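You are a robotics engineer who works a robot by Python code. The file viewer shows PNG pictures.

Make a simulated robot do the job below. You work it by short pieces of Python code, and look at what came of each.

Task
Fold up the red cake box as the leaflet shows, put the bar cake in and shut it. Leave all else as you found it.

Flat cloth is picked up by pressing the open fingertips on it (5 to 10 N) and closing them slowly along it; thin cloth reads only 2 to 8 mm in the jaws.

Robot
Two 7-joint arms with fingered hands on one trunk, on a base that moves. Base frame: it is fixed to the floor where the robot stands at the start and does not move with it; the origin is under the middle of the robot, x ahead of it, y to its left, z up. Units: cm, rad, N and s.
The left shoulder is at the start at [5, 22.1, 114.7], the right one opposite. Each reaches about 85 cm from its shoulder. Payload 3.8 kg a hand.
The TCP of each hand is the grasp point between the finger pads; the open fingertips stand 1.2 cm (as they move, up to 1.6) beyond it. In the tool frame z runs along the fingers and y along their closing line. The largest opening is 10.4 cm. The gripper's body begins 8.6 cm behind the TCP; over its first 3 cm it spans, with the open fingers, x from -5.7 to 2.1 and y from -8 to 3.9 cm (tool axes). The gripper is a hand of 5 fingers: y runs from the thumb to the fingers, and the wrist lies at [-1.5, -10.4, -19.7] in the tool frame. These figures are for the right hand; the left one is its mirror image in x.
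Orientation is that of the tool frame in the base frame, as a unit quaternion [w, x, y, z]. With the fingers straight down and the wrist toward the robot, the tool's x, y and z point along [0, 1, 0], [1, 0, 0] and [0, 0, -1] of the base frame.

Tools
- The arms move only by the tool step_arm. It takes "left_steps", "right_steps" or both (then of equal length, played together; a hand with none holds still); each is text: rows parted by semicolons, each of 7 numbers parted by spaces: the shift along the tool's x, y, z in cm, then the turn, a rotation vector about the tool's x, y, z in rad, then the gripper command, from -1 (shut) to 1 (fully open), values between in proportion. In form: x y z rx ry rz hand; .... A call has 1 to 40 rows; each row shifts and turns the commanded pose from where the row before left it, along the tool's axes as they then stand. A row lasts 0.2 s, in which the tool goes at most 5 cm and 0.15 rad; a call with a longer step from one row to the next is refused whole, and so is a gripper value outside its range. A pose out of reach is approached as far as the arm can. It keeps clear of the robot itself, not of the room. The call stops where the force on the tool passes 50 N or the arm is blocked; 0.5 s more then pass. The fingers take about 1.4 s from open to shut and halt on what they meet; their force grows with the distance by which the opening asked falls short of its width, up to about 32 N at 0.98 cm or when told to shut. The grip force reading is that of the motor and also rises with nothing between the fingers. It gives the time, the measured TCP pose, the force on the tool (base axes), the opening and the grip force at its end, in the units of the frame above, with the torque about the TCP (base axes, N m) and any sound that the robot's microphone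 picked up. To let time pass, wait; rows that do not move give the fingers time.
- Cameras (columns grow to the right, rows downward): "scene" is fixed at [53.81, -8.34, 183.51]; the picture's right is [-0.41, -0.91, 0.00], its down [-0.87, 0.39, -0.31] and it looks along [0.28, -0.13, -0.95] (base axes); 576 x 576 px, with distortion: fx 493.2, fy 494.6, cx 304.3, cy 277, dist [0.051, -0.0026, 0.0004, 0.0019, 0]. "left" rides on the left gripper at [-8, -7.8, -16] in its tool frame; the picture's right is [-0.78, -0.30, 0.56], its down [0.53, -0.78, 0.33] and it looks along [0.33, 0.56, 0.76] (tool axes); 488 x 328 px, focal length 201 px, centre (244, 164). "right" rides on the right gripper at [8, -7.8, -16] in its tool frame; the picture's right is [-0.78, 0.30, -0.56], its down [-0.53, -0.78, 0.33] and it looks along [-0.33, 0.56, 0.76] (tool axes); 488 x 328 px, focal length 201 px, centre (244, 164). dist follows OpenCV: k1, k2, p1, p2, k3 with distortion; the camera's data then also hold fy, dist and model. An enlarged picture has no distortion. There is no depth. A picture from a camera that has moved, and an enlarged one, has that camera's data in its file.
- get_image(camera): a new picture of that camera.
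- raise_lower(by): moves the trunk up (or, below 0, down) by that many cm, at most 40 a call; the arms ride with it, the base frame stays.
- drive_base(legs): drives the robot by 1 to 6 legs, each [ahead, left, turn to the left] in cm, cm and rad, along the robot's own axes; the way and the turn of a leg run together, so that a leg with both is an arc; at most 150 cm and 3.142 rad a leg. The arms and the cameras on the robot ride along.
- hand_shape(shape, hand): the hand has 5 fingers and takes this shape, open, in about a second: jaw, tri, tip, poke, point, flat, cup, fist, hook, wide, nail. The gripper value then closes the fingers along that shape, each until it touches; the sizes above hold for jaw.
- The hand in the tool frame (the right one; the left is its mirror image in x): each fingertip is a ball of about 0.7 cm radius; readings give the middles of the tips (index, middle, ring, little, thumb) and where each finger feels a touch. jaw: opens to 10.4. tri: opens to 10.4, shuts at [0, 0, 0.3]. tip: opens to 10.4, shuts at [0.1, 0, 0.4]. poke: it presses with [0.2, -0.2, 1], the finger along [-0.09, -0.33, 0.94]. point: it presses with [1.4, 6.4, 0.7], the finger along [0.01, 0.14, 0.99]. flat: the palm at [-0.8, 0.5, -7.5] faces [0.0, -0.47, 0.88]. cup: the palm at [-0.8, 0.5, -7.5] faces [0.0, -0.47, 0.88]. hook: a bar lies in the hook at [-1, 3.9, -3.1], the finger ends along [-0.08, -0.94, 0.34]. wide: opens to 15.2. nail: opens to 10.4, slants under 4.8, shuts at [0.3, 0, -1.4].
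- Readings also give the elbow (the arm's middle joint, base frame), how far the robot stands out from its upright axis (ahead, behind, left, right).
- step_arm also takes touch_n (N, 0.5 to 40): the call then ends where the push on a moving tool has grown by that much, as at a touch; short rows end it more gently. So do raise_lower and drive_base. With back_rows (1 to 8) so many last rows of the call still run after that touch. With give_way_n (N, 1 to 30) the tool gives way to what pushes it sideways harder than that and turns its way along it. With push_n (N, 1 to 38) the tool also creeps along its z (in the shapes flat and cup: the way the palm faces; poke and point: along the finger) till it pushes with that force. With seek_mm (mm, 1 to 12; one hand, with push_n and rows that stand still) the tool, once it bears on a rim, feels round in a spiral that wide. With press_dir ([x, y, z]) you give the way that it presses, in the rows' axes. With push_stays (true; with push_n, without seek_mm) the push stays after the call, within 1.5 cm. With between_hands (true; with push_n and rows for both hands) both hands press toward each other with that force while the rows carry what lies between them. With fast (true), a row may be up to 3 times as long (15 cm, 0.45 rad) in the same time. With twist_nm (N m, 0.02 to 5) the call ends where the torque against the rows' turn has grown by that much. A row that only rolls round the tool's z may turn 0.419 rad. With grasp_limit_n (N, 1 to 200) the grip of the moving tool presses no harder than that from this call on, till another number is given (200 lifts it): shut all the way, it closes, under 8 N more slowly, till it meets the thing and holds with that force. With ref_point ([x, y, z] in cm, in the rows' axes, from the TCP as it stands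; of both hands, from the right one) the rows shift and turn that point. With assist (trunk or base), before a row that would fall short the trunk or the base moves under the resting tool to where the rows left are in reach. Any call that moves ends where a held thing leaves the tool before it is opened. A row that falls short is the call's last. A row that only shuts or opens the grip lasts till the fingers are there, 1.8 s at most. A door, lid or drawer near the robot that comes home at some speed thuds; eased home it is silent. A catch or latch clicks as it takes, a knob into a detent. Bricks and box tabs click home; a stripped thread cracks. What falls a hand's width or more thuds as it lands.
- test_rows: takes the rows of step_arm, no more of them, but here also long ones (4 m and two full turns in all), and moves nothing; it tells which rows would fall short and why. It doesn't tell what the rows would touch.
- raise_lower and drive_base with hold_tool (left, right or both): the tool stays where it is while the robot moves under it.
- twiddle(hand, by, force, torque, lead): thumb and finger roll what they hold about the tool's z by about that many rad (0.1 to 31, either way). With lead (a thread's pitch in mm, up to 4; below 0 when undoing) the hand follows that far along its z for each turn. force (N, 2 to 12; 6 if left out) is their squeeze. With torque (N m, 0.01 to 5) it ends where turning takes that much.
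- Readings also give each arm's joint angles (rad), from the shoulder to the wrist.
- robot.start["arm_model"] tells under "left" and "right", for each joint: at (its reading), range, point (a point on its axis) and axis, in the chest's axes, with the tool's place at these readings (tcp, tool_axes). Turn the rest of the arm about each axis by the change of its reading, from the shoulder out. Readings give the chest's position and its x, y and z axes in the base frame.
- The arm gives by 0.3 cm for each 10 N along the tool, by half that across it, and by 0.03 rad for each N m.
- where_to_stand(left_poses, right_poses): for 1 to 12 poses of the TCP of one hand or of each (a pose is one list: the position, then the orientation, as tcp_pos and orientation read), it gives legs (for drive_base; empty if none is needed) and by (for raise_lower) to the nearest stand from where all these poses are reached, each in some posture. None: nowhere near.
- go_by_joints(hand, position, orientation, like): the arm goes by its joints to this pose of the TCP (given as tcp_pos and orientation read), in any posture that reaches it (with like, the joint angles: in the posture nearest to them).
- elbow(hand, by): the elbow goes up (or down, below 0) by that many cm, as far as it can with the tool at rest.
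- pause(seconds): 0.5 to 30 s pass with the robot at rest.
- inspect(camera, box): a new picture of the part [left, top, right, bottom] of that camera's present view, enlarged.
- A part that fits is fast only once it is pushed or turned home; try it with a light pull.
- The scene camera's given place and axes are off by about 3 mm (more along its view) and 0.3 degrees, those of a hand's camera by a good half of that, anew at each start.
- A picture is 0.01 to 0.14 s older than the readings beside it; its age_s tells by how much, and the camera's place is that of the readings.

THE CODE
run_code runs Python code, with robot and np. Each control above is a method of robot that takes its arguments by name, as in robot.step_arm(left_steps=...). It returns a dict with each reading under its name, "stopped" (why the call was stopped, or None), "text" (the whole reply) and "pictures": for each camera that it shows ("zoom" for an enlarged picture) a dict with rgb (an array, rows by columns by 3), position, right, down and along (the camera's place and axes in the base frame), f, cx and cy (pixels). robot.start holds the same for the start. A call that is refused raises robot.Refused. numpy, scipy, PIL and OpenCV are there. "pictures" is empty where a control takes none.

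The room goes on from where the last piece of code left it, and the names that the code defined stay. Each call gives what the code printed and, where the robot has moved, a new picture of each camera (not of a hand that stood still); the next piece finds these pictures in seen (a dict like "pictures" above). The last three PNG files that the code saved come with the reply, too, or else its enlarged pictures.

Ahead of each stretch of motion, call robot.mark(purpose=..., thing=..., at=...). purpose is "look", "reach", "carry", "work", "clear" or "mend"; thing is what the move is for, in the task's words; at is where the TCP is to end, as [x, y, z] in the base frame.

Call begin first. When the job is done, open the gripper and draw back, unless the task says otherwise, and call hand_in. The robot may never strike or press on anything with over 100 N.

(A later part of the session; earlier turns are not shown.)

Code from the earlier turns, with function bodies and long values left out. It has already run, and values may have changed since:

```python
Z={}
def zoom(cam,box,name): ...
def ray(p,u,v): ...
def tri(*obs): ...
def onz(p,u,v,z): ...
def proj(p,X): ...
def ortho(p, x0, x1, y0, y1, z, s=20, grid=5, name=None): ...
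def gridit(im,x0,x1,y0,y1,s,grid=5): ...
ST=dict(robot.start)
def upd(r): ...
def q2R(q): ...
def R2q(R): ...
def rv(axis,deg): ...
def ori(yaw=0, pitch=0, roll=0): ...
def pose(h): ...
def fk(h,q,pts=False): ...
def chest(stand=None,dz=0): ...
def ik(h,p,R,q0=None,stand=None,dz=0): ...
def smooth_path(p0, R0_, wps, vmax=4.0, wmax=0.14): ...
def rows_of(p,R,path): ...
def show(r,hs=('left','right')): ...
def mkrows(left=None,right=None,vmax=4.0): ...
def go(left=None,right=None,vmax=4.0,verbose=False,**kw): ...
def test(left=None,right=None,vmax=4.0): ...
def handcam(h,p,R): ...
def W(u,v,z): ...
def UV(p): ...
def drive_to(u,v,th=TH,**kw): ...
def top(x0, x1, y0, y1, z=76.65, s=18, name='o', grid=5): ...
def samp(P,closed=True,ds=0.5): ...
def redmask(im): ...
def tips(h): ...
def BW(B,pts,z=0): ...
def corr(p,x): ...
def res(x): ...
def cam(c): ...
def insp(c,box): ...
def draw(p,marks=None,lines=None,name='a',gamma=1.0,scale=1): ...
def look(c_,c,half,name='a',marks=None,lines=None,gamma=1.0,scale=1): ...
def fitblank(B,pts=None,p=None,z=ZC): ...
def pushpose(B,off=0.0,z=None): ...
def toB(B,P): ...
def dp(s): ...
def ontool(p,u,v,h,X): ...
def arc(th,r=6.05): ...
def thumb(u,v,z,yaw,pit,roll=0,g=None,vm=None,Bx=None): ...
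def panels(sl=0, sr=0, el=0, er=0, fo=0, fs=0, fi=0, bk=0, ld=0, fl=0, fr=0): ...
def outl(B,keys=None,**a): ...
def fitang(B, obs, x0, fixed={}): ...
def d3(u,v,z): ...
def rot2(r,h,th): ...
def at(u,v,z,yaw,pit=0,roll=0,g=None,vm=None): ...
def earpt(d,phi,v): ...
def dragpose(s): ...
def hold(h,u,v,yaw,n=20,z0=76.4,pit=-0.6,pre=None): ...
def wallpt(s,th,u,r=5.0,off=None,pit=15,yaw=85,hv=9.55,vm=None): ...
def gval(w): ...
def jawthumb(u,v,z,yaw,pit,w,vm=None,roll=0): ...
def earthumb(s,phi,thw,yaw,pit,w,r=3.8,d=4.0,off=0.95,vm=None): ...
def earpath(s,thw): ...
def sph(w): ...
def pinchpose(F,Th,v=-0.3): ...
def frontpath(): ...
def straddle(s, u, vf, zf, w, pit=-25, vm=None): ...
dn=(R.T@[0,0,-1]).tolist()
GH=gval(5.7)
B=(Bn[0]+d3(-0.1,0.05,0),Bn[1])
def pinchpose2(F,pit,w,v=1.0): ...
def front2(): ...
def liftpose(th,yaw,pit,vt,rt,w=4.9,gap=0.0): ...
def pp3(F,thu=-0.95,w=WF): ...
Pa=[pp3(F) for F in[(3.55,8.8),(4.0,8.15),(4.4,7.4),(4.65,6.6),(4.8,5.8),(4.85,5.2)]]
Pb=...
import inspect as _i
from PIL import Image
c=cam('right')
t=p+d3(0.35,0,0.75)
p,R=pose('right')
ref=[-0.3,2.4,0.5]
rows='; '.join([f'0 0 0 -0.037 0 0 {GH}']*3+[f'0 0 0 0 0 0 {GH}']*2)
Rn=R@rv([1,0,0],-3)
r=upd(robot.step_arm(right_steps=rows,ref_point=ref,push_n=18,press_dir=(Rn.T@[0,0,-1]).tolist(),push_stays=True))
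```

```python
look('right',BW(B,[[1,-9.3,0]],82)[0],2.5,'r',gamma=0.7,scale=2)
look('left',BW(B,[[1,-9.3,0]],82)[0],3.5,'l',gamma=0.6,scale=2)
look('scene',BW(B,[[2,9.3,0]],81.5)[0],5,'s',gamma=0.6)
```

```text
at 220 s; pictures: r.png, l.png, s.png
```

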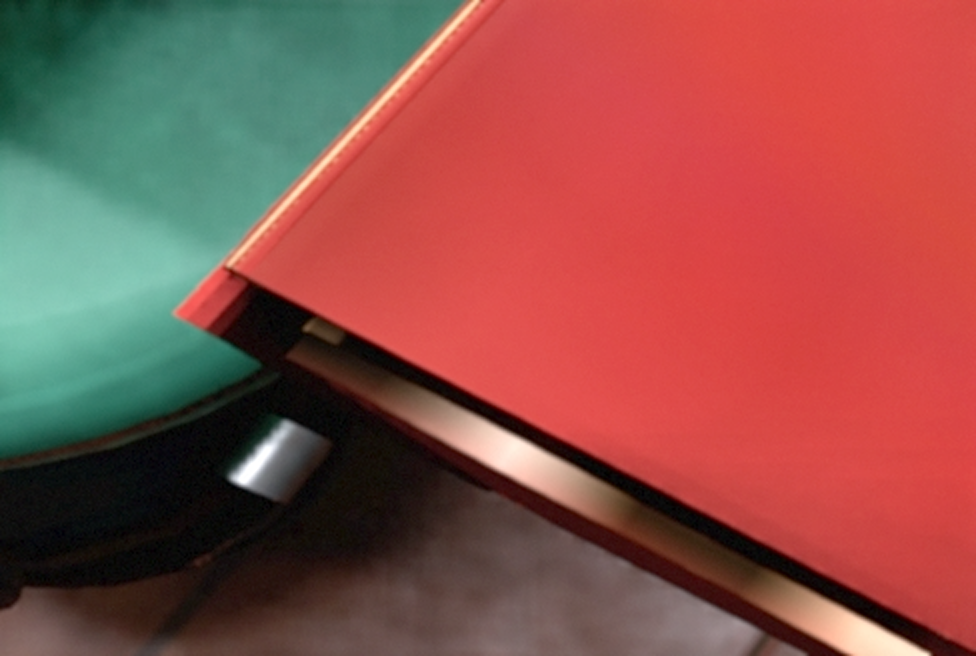

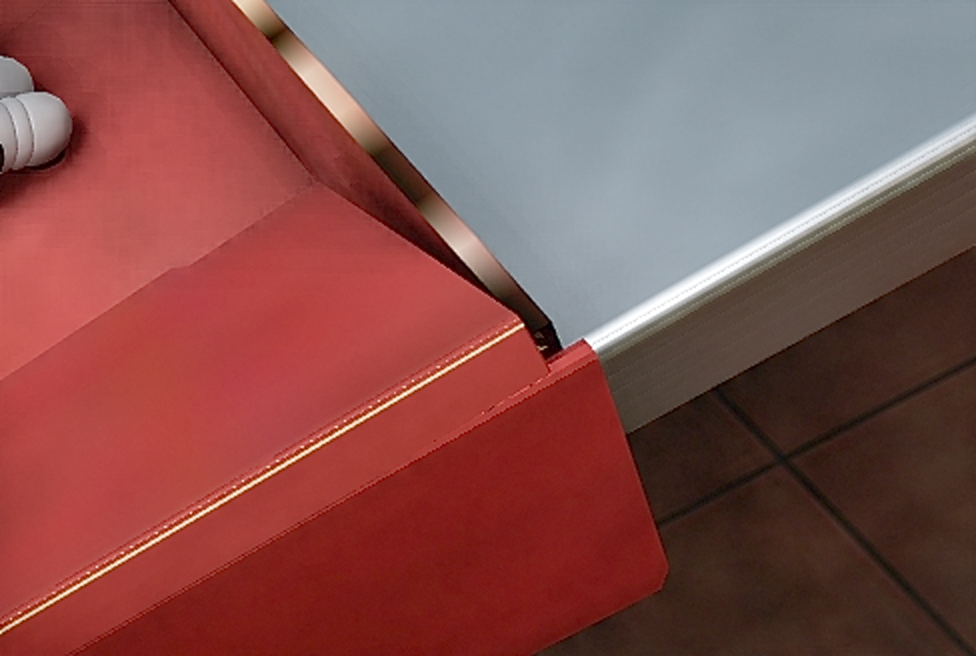

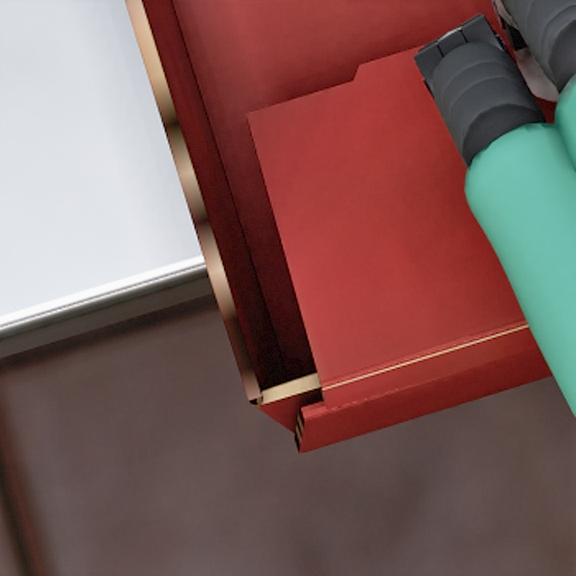

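```python
def pp4(F,pit=8,thu=-0.95,v=1.0,extra=0.3):
    w=(F[0]-thu)/np.cos(np.radians(pit))-1.5
    p,R,g=pinchpose2(F,pit,w,v)
    return (p,R,gval(w+extra))
path=[pp4(F) for F in [(4.5,4.9),(4.15,4.2),(3.65,3.65),(3.1,3.2)]]
test(left=path,vmax=1.0)
robot.mark(purpose="work",thing="inner front wall, fold it over and down",at=path[-1][0].round(1).tolist())
r=go(left=path,vmax=1.0,touch_n=12);print(r['text'])
print(toB(B,tips('right')).round(2));print(toB(B,tips('left')).round(2))
look('scene',BW(B,[[4,0,0]],80)[0],14,'s',gamma=0.7)
```

```text
every row is in reach
left fingertips at the last pose, as now bent (base frame): [[68.4, -24.4, 79.1], [68.5, -22.7, 79.1], [68.9, -21.0, 79.5], [69.1, -19.6, 80.7], [62.2, -23.1, 78.3]]
stopped: stopped in row 4 (left hand): the force on the tool changed by as much as was asked; the commanded pose now lies on the row's line, as far along as the tool got t 221.8 []
  left [66.24, -23.79, 81.27] [0.057, 0.745, 0.663, 0.05] F [0.3, 0.5, 2.1] gap 4.04 gf 4.9 elb [36.65, 5.0, 87.16]
time_s: 221.8
left_tcp_pos: [66.24, -23.79, 81.27]
left_orientation: [0.057, 0.745, 0.663, 0.05]
left_ft_force: [0.3, 0.5, 2.1]
left_torque: [0.02, -0.07, -0.01]
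left_finger_gap: 4.04
left_gripper_force: 4.9
left_shape: jaw
left_fingertips: [[-0.58, 2.65, 0.26], [1.08, 2.87, 0.42], [2.77, 2.69, -0.05], [4.38, 2.62, -1.25], [0.0, -2.51, 0.21]]
left_touch: [[-0.63, 2.28, 0.79], [1.28, 2.67, 1.21], -, -, [0.09, -1.79, 0.29]]
left_joint angles: [0.422, -0.016, -0.81, 1.824, 2.759, 1.48, -2.356]
left_elbow: [36.65, 5.0, 87.16]
right_tcp_pos: [77.62, -34.02, 77.89]
right_orientation: [-0.007, 0.071, 0.985, -0.156]
right_ft_force: [-0.8, -1.0, 17.9]
right_still pressing with: 18
right_torque: [0.36, 0.04, -0.01]
right_finger_gap: 3.78
right_gripper_force: 1.1
right_shape: jaw
right_fingertips: [[0.6, 2.06, 0.21], [-1.11, 2.35, 0.29], [-2.72, 2.41, 0.03], [-4.14, 2.65, -1.14], [-0.05, -2.62, 0.23]]
right_touch: [[0.94, 2.1, 1.08], [-0.89, 2.47, 0.89], -, -, [0.09, -2.86, -3.57]]
right_joint angles: [1.1, 0.195, -0.627, 0.831, 0.923, -1.522, -1.255]
right_elbow: [45.79, -42.16, 100.04]
left joints allow a turn about the tool's z of: [0.175, -0.349]
trunk travel left (down, up): [-22.7, 22.9]
robot x, y, heading: [19.16, -12.33, -0.128]
stands out: [66.8, 37.4, 35.7, 36.5]
chest position: [19.94, -12.37, 115.35]
chest axes: [[0.9825, -0.1266, -0.1368], [0.1277, 0.9918, -0.0005], [0.1357, -0.017, 0.9906]]
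stopped in row 4 (left hand): the force on the tool changed by as much as was asked; the commanded pose now lies on the row's line, as far along as the tool got
[[ 13.65  -6.06  77.05]
 [ 15.37  -5.86  76.9 ]
 [ 16.98  -5.76  77.14]
 [ 18.4   -5.21  78.19]
 [ 14.17 -10.53  78.48]]
[[ 4.36  0.29 81.41]
 [ 4.6   1.95 81.29]
 [ 4.36  3.64 81.72]
 [ 4.1   5.25 82.9 ]
 [-0.75  0.87 80.68]]
at 222 s; pictures: scene, left, s.png
```

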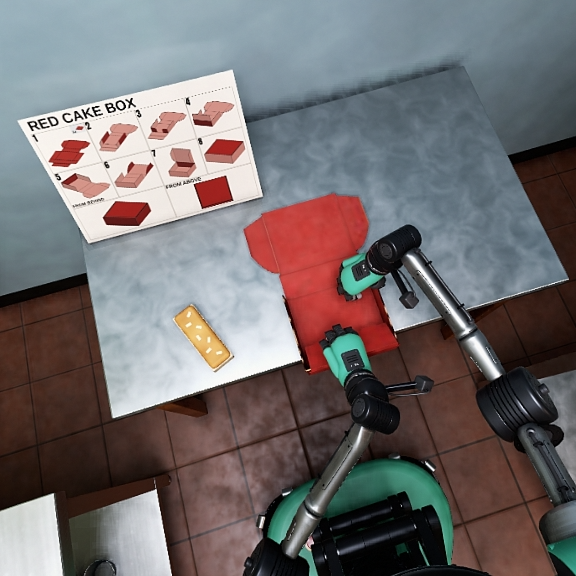

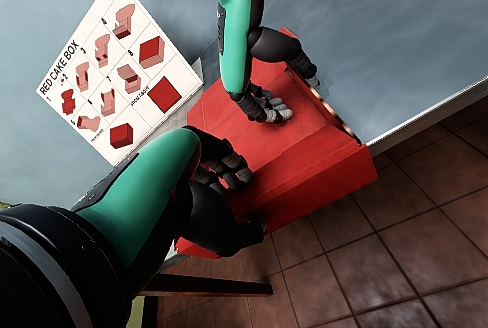

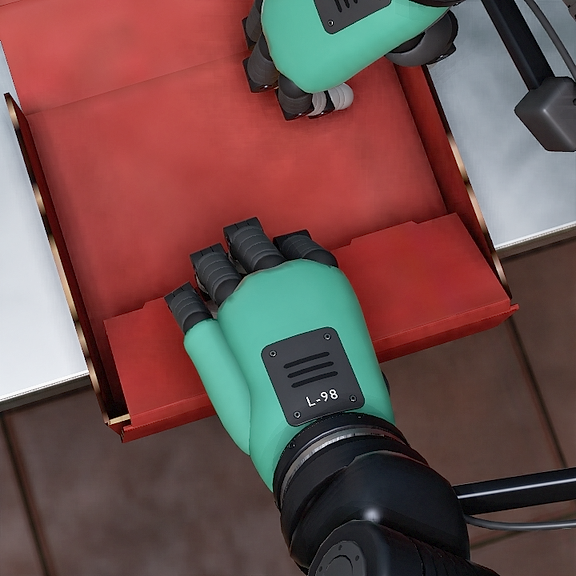

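```python
def leftwall(tag=''):
    p=look('scene',BW(B,[[8,10,0]],82)[0],10,'s',gamma=0.7,lines=outl(B,['walll'],sl=90));return p
def pq(F,pit,w=4.0,cmd=4.15,v=1.0):
    p,R,g=pinchpose2(F,pit,w,v);return (p,R,gval(cmd))
path=[pq((4.1,6.0),10),pq((3.4,6.7),13),pq((2.7,7.05),15)]
test(left=path,vmax=1.0)
robot.mark(purpose="mend",thing="inner front wall, lay it level on the ears",at=path[-1][0].round(1).tolist())
r=go(left=path,vmax=0.8);print(r.get('left_touch'));print(toB(B,tips('left')).round(2))
if not r['stopped']:
    leftwall();Z['s0']=Z['s'];import shutil;shutil.copy('s.png','s0.png')
    path=[pq((2.7,6.1),13)]
    robot.mark(purpose="work",thing="inner front wall, press the ears down",at=path[-1][0].round(1).tolist())
    r=go(left=path,vmax=0.3,touch_n=10);print(r.get('left_touch'));print(toB(B,tips('left')).round(2))
leftwall()
```

```text
every row is in reach
left fingertips at the last pose, as now bent (base frame): [[67.1, -24.2, 83.1], [67.6, -22.6, 83.1], [67.4, -20.9, 83.4], [67.3, -19.3, 84.5], [62.3, -23.1, 81.9]]
stopped: None t 223.3 []
  left [64.56, -23.24, 82.91] [0.096, 0.741, 0.659, 0.086] F [0.6, -1.2, 2.8] gap 4.0 gf 0.0 elb [35.51, 6.66, 87.01]
[None, [1.0, 2.7, 1.22], None, None, None]
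[[ 2.76  0.53 83.24]
 [ 2.85  2.3  83.24]
 [ 2.77  3.97 83.63]
 [ 2.55  5.52 84.78]
 [-2.62  1.18 81.88]]
stopped: None t 224.4 []
  left [64.6, -23.58, 81.93] [0.087, 0.741, 0.662, 0.079] F [2.5, 1.7, 5.2] gap 3.98 gf 0.1 elb [35.26, 6.19, 86.83]
[[-0.6, 2.4, 0.98], [1.33, 2.69, 1.22], None, None, None]
[[ 2.85  0.21 82.2 ]
 [ 2.88  2.03 82.14]
 [ 2.85  3.65 82.59]
 [ 2.75  5.2  83.81]
 [-2.57  0.83 80.96]]
at 225 s; pictures: scene, left, s0.png, s.png
```

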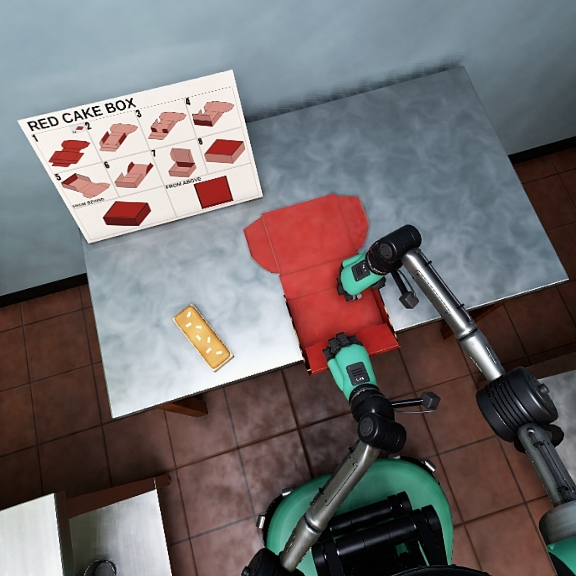

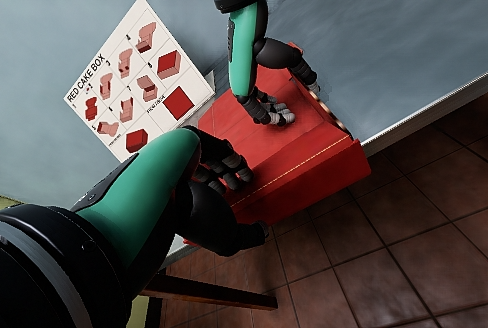

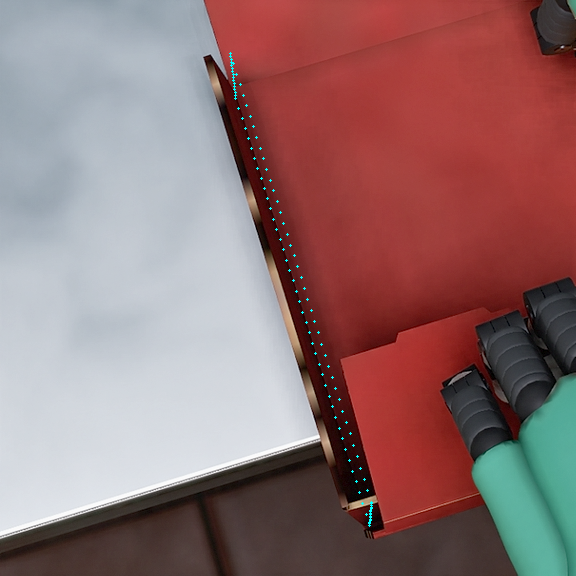

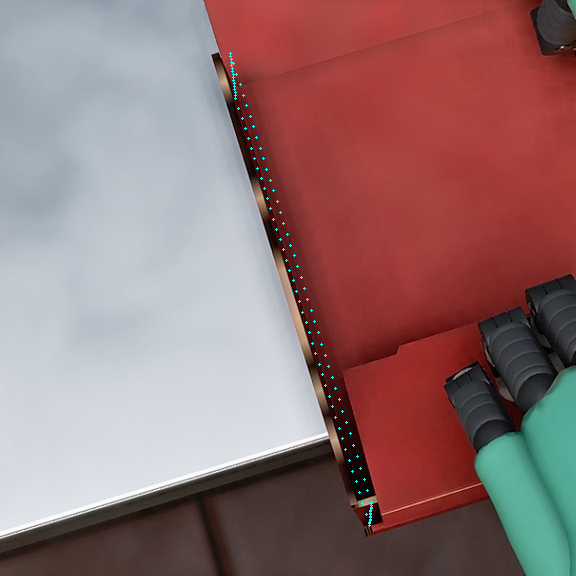

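```python
path=[pq((2.75,5.25),11)]
robot.mark(purpose="work",thing="inner front wall, press the ears down",at=path[-1][0].round(1).tolist())
r=go(left=path,vmax=0.3,touch_n=8);print(r.get('left_touch'));print(toB(B,tips('left')).round(2))
leftwall()
look('left',BW(B,[[1,-9.3,0]],80.5)[0],6,'l',gamma=0.6,scale=2)
look('right',BW(B,[[1,-9.3,0]],82)[0],4,'r',gamma=0.7,scale=2)
```

```text
stopped: None t 225.5 []
  left [64.56, -23.5, 81.27] [0.072, 0.746, 0.659, 0.064] F [2.0, -1.4, 4.2] gap 4.06 gf 0.1 elb [35.29, 6.3, 86.88]
[[-0.6, 2.38, 0.73], [1.17, 2.55, 1.09], None, None, None]
[[ 2.8   0.25 81.42]
 [ 2.7   2.04 81.42]
 [ 2.86  3.69 81.81]
 [ 2.83  5.24 83.03]
 [-2.66  0.94 80.41]]
at 226 s; pictures: scene, left, s.png, l.png, r.png
```

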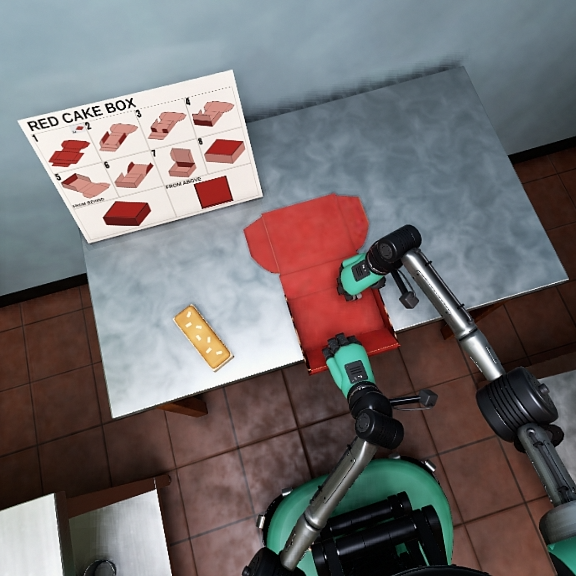

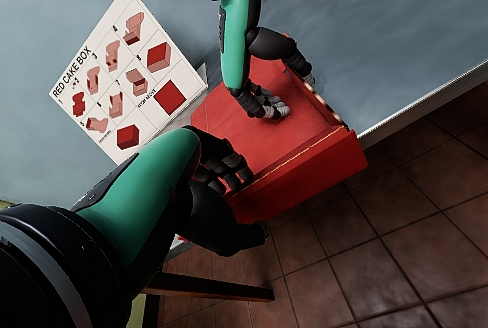

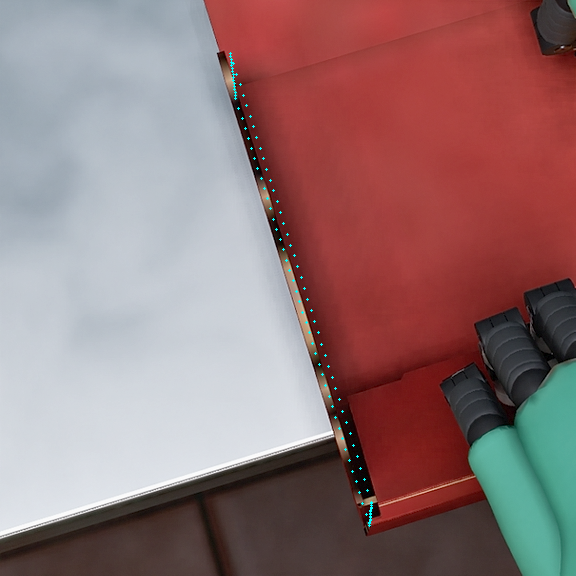

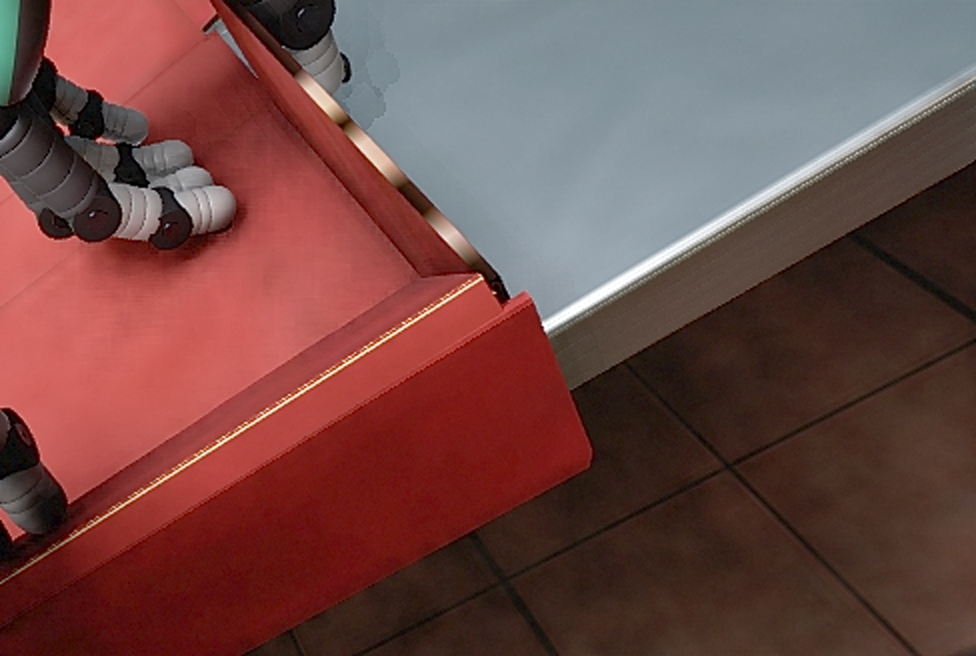

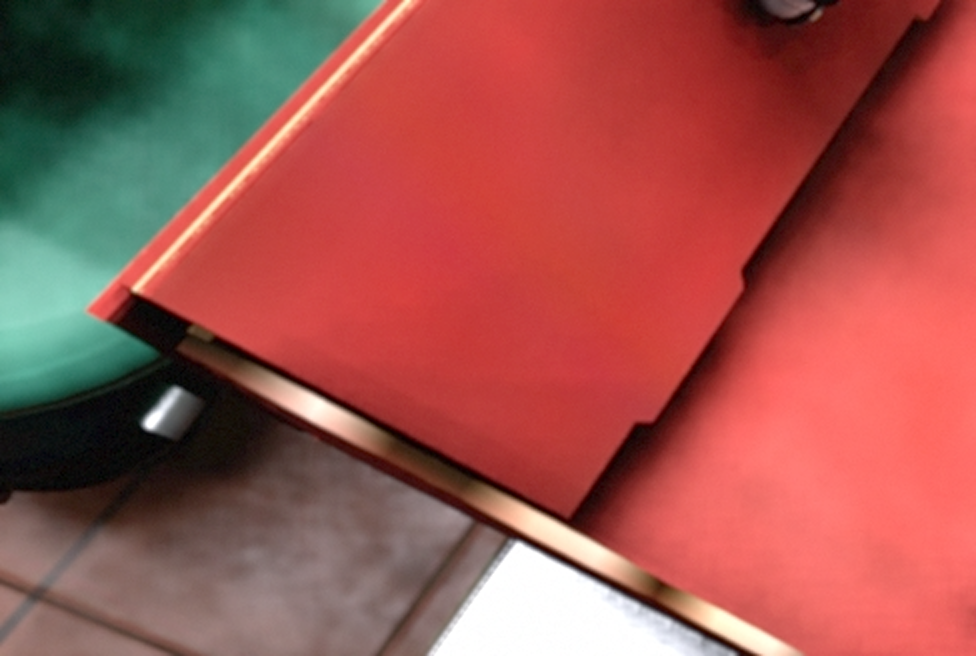

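```python
path=[pp4((2.7,4.5),10,-1.9,extra=0.2),pp4((2.5,3.8),10,-1.3,extra=0.2),pp4((2.2,3.2),10,-1.0,extra=0.2)]
test(left=path,vmax=0.4)
robot.mark(purpose="work",thing="inner front wall, fold it down",at=path[-1][0].round(1).tolist())
r=go(left=path,vmax=0.4,touch_n=12);print(r.get('left_touch'));print(toB(B,tips('left')).round(2))
look('scene',BW(B,[[4,0,0]],80)[0],14,'s',gamma=0.7)
look('right',BW(B,[[1.5,-5,0]],79)[0],7,'r',gamma=0.7,scale=2)
```

```text
every row is in reach
left fingertips at the last pose, as now bent (base frame): [[67.9, -24.4, 79.2], [68.0, -22.7, 79.2], [68.3, -21.0, 79.6], [68.5, -19.6, 80.8], [62.5, -23.2, 78.4]]
stopped: None t 227.2 []
  left [65.12, -23.55, 79.19] [0.063, 0.743, 0.665, 0.054] F [0.7, -1.5, 1.3] gap 2.81 gf 10.2 elb [35.47, 6.26, 86.94]
[[-0.62, 1.51, 0.44], [1.06, 1.64, 0.45], None, None, [-0.09, -0.64, 0.2]]
[[ 2.7   0.38 79.33]
 [ 2.7   2.13 79.26]
 [ 2.87  3.75 79.62]
 [ 2.27  5.32 80.66]
 [-0.69  0.83 78.86]]
at 228 s; pictures: scene, left, s.png, r.png
```

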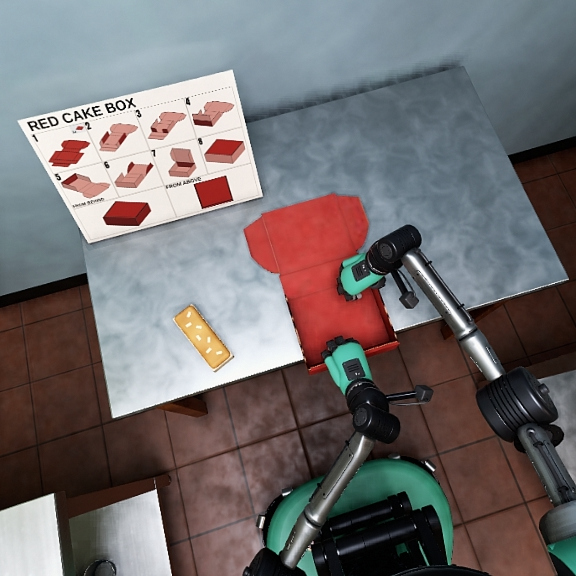

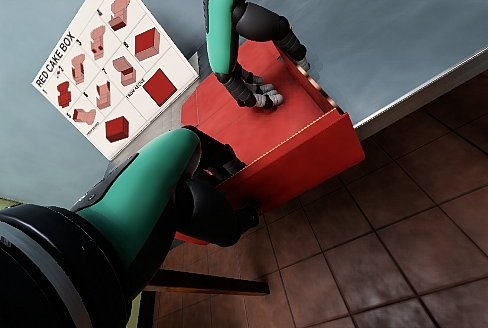

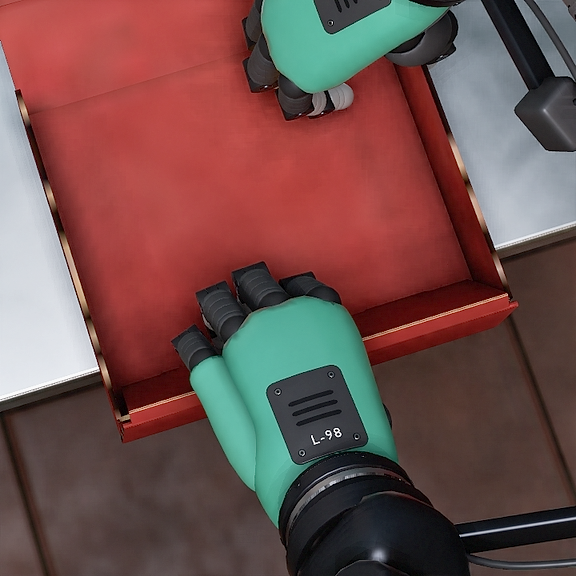

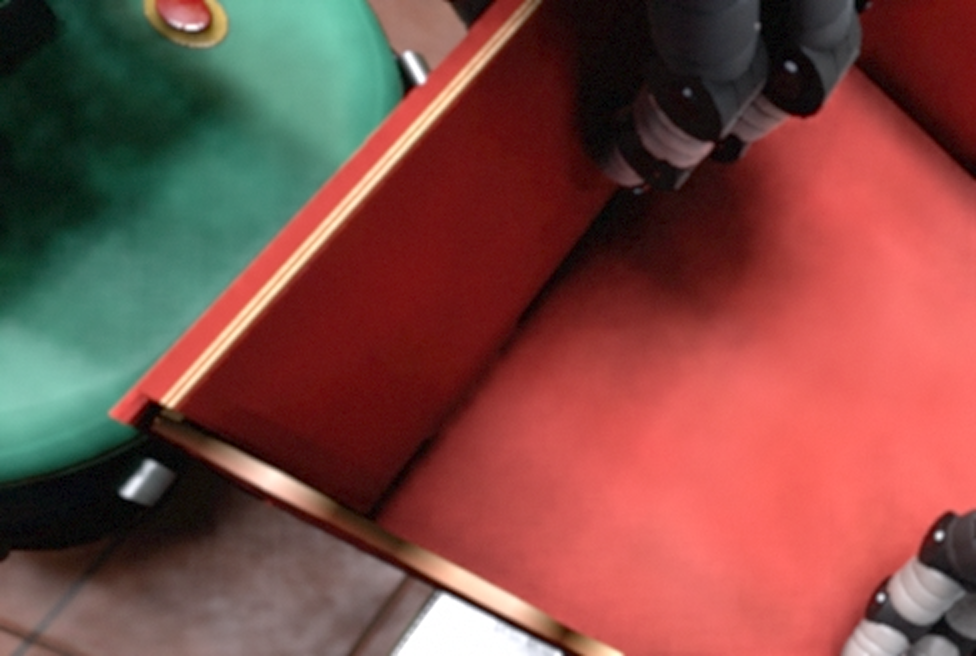

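```python
p1=pp4((1.9,2.7),8,-0.9,extra=-0.2);p2=pp4((1.5,2.4),7,-0.85);p2=(p2[0],p2[1],-1)
path=[p1,p2]
test(left=path,vmax=0.3)
robot.mark(purpose="work",thing="inner front wall, press it out against the ears",at=path[-1][0].round(1).tolist())
r=go(left=path,vmax=0.3,touch_n=15,grasp_limit_n=22);print(r['text']);print(toB(B,tips('left')).round(2))
look('scene',BW(B,[[4,0,0]],80)[0],14,'s',gamma=0.7)
look('right',BW(B,[[1.5,-5,0]],79)[0],7,'r',gamma=0.6,scale=2)
```

```text
every row is in reach
left fingertips at the last pose, as now bent (base frame): [[66.5, -24.3, 78.6], [66.7, -22.6, 78.6], [67.2, -20.9, 79.0], [67.0, -19.4, 80.1], [64.0, -23.5, 78.5]]
stopped: None t 229.1 []
  left [64.87, -23.57, 78.96] [0.048, 0.746, 0.663, 0.041] F [-3.2, -0.5, 3.8] gap 1.49 gf 21.7 elb [35.55, 5.93, 86.81]
time_s: 229.1
left_tcp_pos: [64.87, -23.57, 78.96]
left_orientation: [0.048, 0.746, 0.663, 0.041]
left_ft_force: [-3.2, -0.5, 3.8]
left_torque: [0.01, 0.04, -0.07]
left_finger_gap: 1.49
left_gripper_force: 21.7
left_shape: jaw
left_fingertips: [[-0.66, 1.32, 0.36], [1.05, 1.36, 0.23], [2.76, 1.47, -0.04], [4.23, 1.54, -1.23], [-0.05, -0.6, -0.11]]
left_touch: [[-0.66, 0.95, 0.31], [1.08, 0.83, 0.33], [2.77, 0.95, -0.18], [4.26, 1.05, -1.29], [-0.12, -0.05, 0.09]]
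left_joint angles: [0.375, 0.005, -0.826, 1.822, 2.756, 1.452, -2.332]
left_elbow: [35.55, 5.93, 86.81]
right_tcp_pos: [77.62, -34.02, 77.89]
right_orientation: [-0.006, 0.072, 0.985, -0.155]
right_ft_force: [0.6, 0.6, 17.8]
right_still pressing with: 18
right_torque: [0.34, 0.0, -0.03]
right_finger_gap: 3.8
right_gripper_force: 0.8
right_shape: jaw
right_fingertips: [[0.6, 2.06, 0.21], [-1.11, 2.35, 0.29], [-2.72, 2.41, 0.03], [-4.14, 2.65, -1.14], [-0.05, -2.62, 0.23]]
right_touch: [[0.88, 2.08, 1.05], [-0.95, 2.42, 0.92], -, -, [0.09, -2.92, -3.53]]
right_joint angles: [1.1, 0.195, -0.628, 0.829, 0.923, -1.52, -1.257]
right_elbow: [45.79, -42.16, 100.04]
left joints allow a turn about the tool's z of: [0.175, -0.349]
trunk travel left (down, up): [-22.7, 22.9]
robot x, y, heading: [19.16, -12.33, -0.128]
stands out: [66.8, 37.4, 35.7, 36.5]
chest position: [19.91, -12.45, 115.48]
chest axes: [[0.9825, -0.1266, -0.1363], [0.1277, 0.9918, -0.0003], [0.1352, -0.0171, 0.9907]]
[[ 1.67  0.27 78.77]
 [ 1.7   1.98 78.9 ]
 [ 1.77  3.69 79.18]
 [ 1.7   5.16 80.36]
 [-0.29  0.88 78.99]]
at 229 s; pictures: scene, left, s.png, r.png
```

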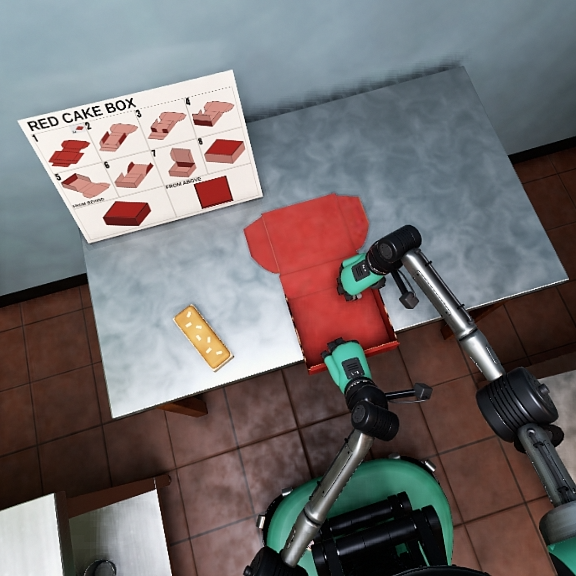

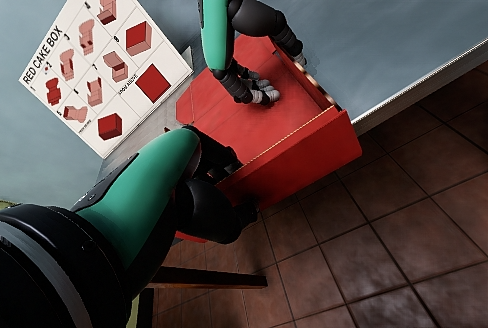

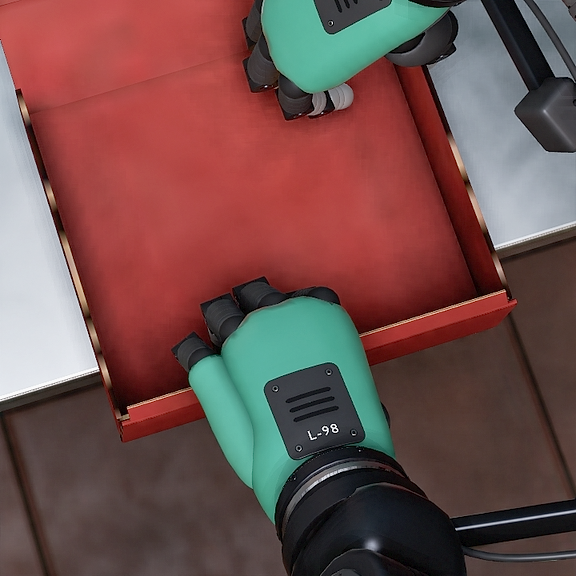

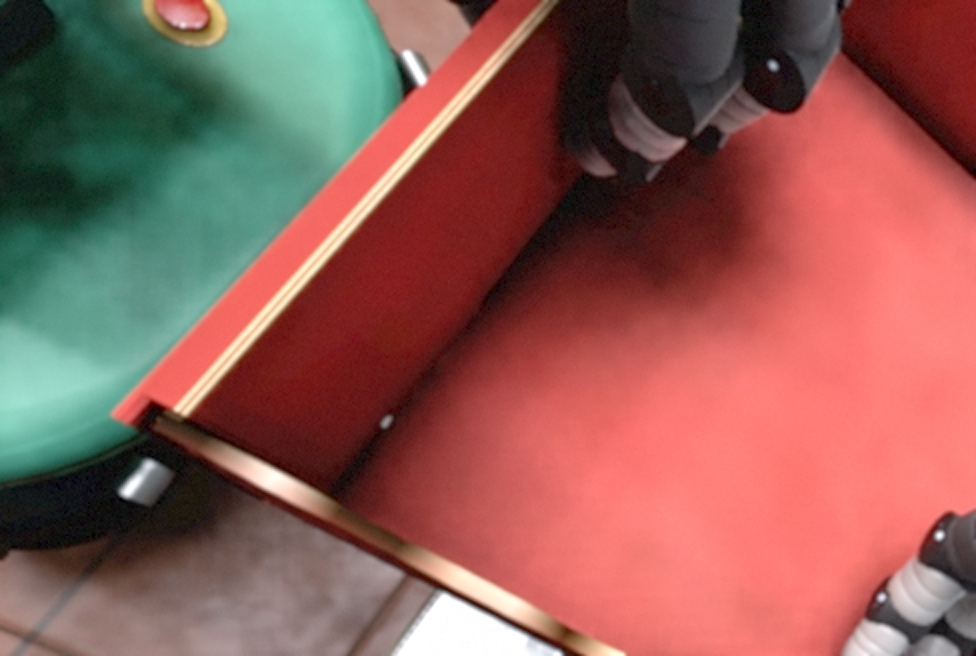

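```python
look('right',BW(B,[[1.0,-6,0]],76.5)[0],3,'r',gamma=0.45,scale=2)
look('right',BW(B,[[0.3,-9,0]],82.3)[0],2,'r2',gamma=0.7,scale=2)
look('left',BW(B,[[0.3,-9,0]],81.5)[0],3,'l',gamma=0.6,scale=2)
```

```text
at 229 s; pictures: r.png, r2.png, l.png
```

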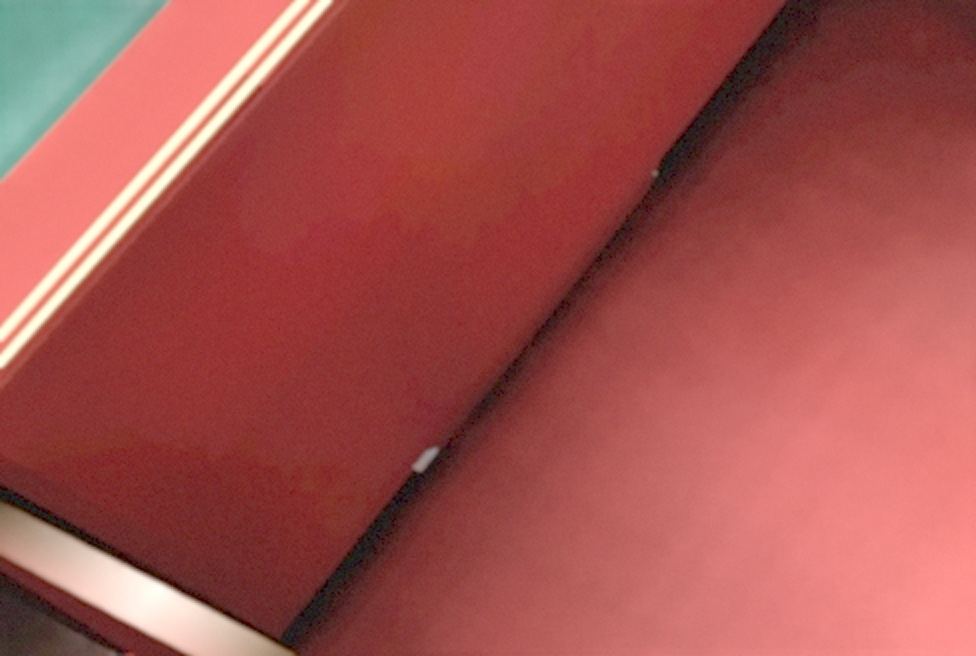

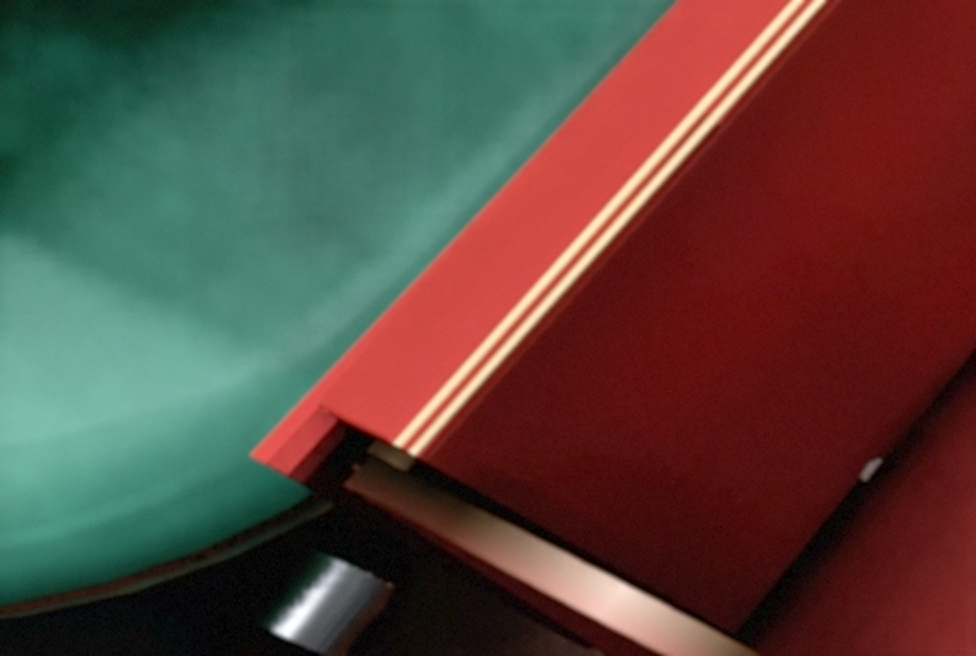

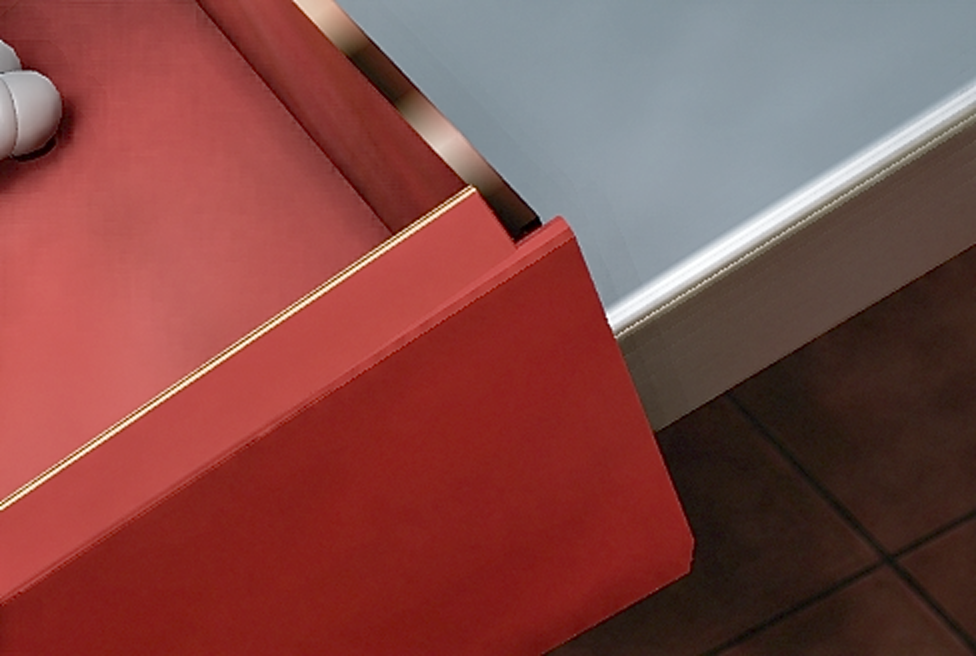

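```python
p,R=pose('left');t=p+d3(-0.05,0,-1.0)
robot.mark(purpose="work",thing="inner front wall, press its tabs down into the slots",at=t.round(1).tolist())
r=go(left=[(t,R,-1,0.2)],touch_n=28,grasp_limit_n=32);print(r['text']);print(toB(B,tips('left')).round(2))
look('right',BW(B,[[1.0,-6,0]],76.5)[0],3,'r',gamma=0.45,scale=2)
look('right',BW(B,[[0.3,-9,0]],82.3)[0],2,'r2',gamma=0.7,scale=2)
```

```text
stopped: None t 230.6 []
  left [64.82, -23.44, 78.87] [0.051, 0.747, 0.661, 0.042] F [-6.6, 3.2, 18.8] gap 1.18 gf 31.6 elb [35.5, 5.7, 87.1]
time_s: 230.6
left_tcp_pos: [64.82, -23.44, 78.87]
left_orientation: [0.051, 0.747, 0.661, 0.042]
left_ft_force: [-6.6, 3.2, 18.8]
left_torque: [0.05, -0.06, -0.19]
left_finger_gap: 1.18
left_gripper_force: 31.6
left_shape: jaw
left_fingertips: [[-0.79, 1.22, 0.29], [1.05, 1.21, 0.31], [2.73, 1.4, -0.14], [4.2, 1.41, -1.18], [-0.18, -0.41, -0.04]]
left_touch: [[-0.82, 0.78, 0.21], [1.15, 0.77, 0.22], [2.67, 0.81, -0.12], [4.18, 1.0, -1.35], [-0.23, -0.1, -0.02]]
left_joint angles: [0.372, 0.009, -0.827, 1.82, 2.751, 1.438, -2.327]
left_elbow: [35.5, 5.7, 87.1]
right_tcp_pos: [77.59, -33.99, 77.88]
right_orientation: [-0.005, 0.073, 0.985, -0.157]
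right_ft_force: [2.2, -0.6, 17.1]
right_still pressing with: 18
right_torque: [0.35, 0.04, -0.1]
right_finger_gap: 3.77
right_gripper_force: 0.6
right_shape: jaw
right_fingertips: [[0.6, 2.06, 0.21], [-1.11, 2.35, 0.29], [-2.72, 2.41, 0.03], [-4.14, 2.65, -1.14], [-0.05, -2.62, 0.23]]
right_touch: [[0.9, 2.02, 0.99], [-0.89, 2.42, 0.99], -, -, [0.06, -2.99, -3.66]]
right_joint angles: [1.1, 0.194, -0.628, 0.824, 0.922, -1.517, -1.258]
right_elbow: [45.66, -41.84, 100.33]
left joints allow a turn about the tool's z of: [0.175, -0.349]
trunk travel left (down, up): [-22.7, 22.9]
robot x, y, heading: [19.16, -12.32, -0.128]
stands out: [66.8, 37.4, 35.7, 36.5]
chest position: [19.96, -12.29, 115.26]
chest axes: [[0.9828, -0.1265, -0.1348], [0.1276, 0.9918, -0.0008], [0.1338, -0.0164, 0.9909]]
[[ 1.49  0.26 78.75]
 [ 1.5   2.1  78.72]
 [ 1.64  3.78 79.18]
 [ 1.52  5.25 80.21]
 [-0.16  0.88 78.86]]
at 231 s; pictures: scene, r.png, r2.png
```

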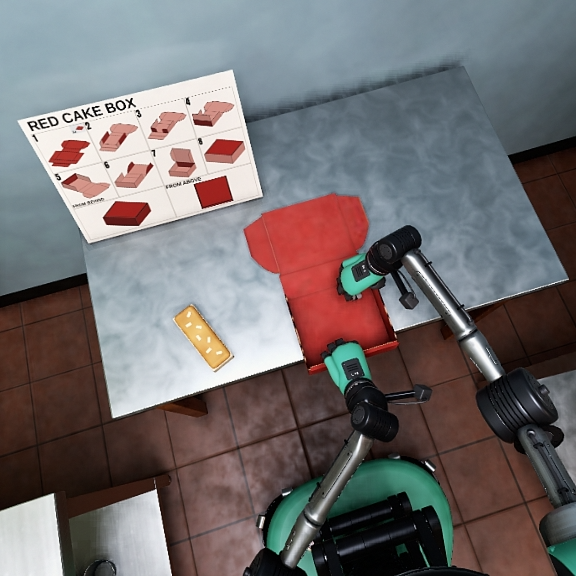

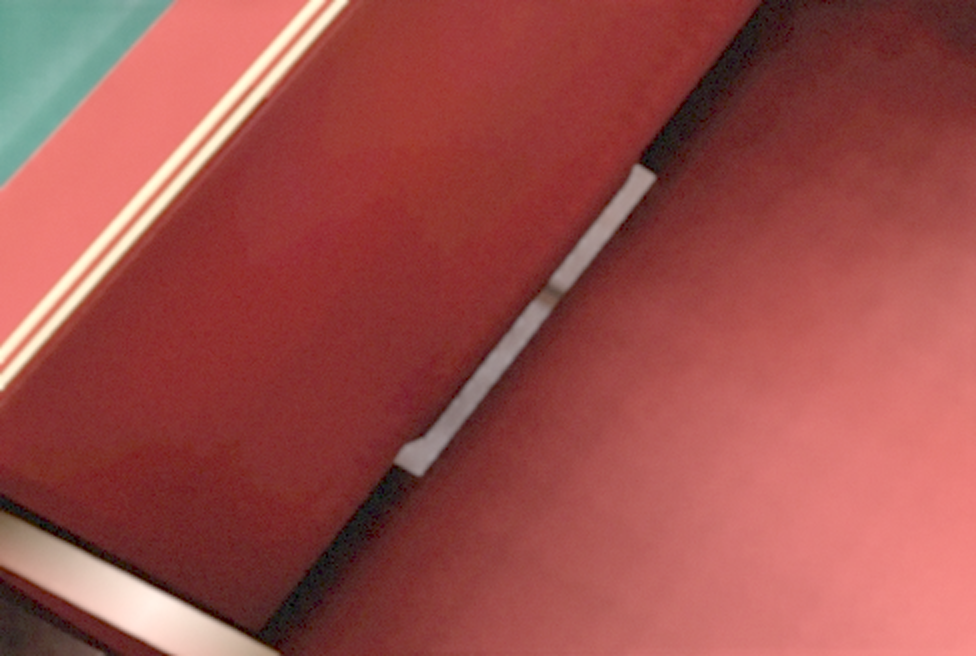

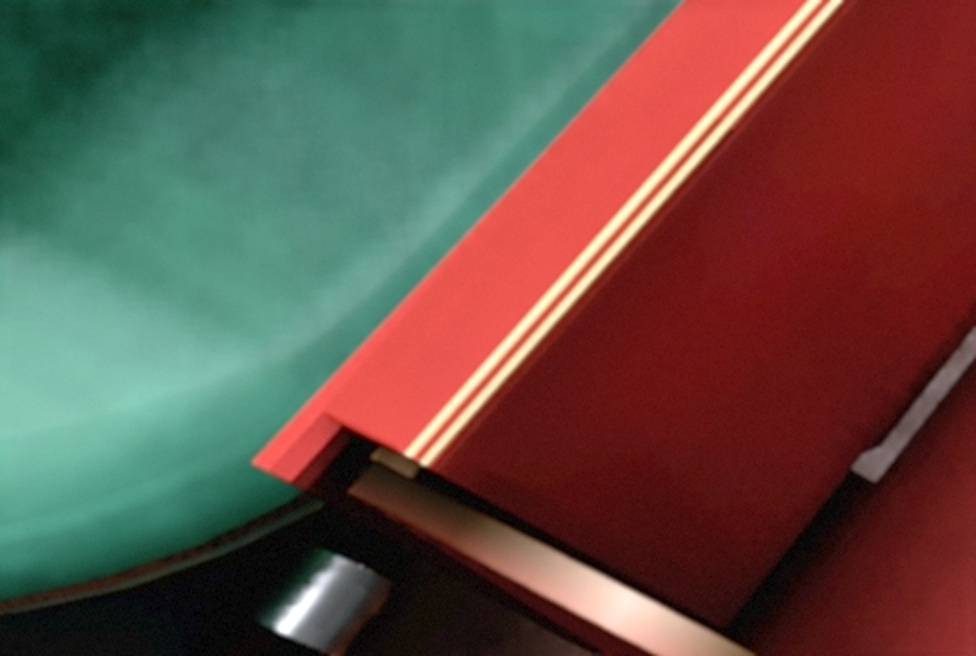

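```python
pL,RL=pose('left');pR,RR=pose('right')
SH=3.4
Bn=(B[0]+d3(SH,0,0),B[1])
def atB(Bx,u,v,z,yaw,pit=0,roll=0,g=-1,vm=None):
    w=(BW(Bx,[[u,v,0]],z)[0],ori(Bx[1]+yaw,pit,roll),g);return w+(vm,) if vm else w
pathR=[(pR+d3(0,-0.4,3),RR,GH,2.0),(pR+d3(-0.5,-0.5,7.5),ori(B[1]+90,-12),GH),atB(Bn,4.5,-7.8,87.0,90,-2,g=-1),atB(Bn,1.4,-7.3,84.8,90,2,g=-1,vm=1.5)]
pathL=[(pL+d3(0.01,0,0),RL,-1,0.003),(pL+d3(SH,0,0),RL,-1,0.9)]
print(len(smooth_path(pR,RR,pathR,4.0)),len(smooth_path(pL,RL,pathL,4.0)))
test(left=pathL,right=pathR)
print(toB(B,cam('left')['position']))
look('left',pR+[0,0,2],7,'l',gamma=0.7,scale=2)
```

```text
9 8
every row is in reach
left fingertips at the last pose, as now bent (base frame): [[69.4, -24.7, 77.6], [69.6, -22.9, 77.6], [69.9, -21.3, 78.0], [70.0, -19.8, 79.1], [67.7, -24.0, 77.7]]
right fingertips at the last pose, as now bent (base frame): [[67.9, -30.4, 83.8], [69.7, -30.3, 83.7], [71.3, -30.5, 83.9], [72.8, -30.5, 85.1], [68.0, -35.2, 83.5]]
[[-9.6964844  -6.92379086 93.787862  ]]
at 231 s; pictures: scene, l.png
```

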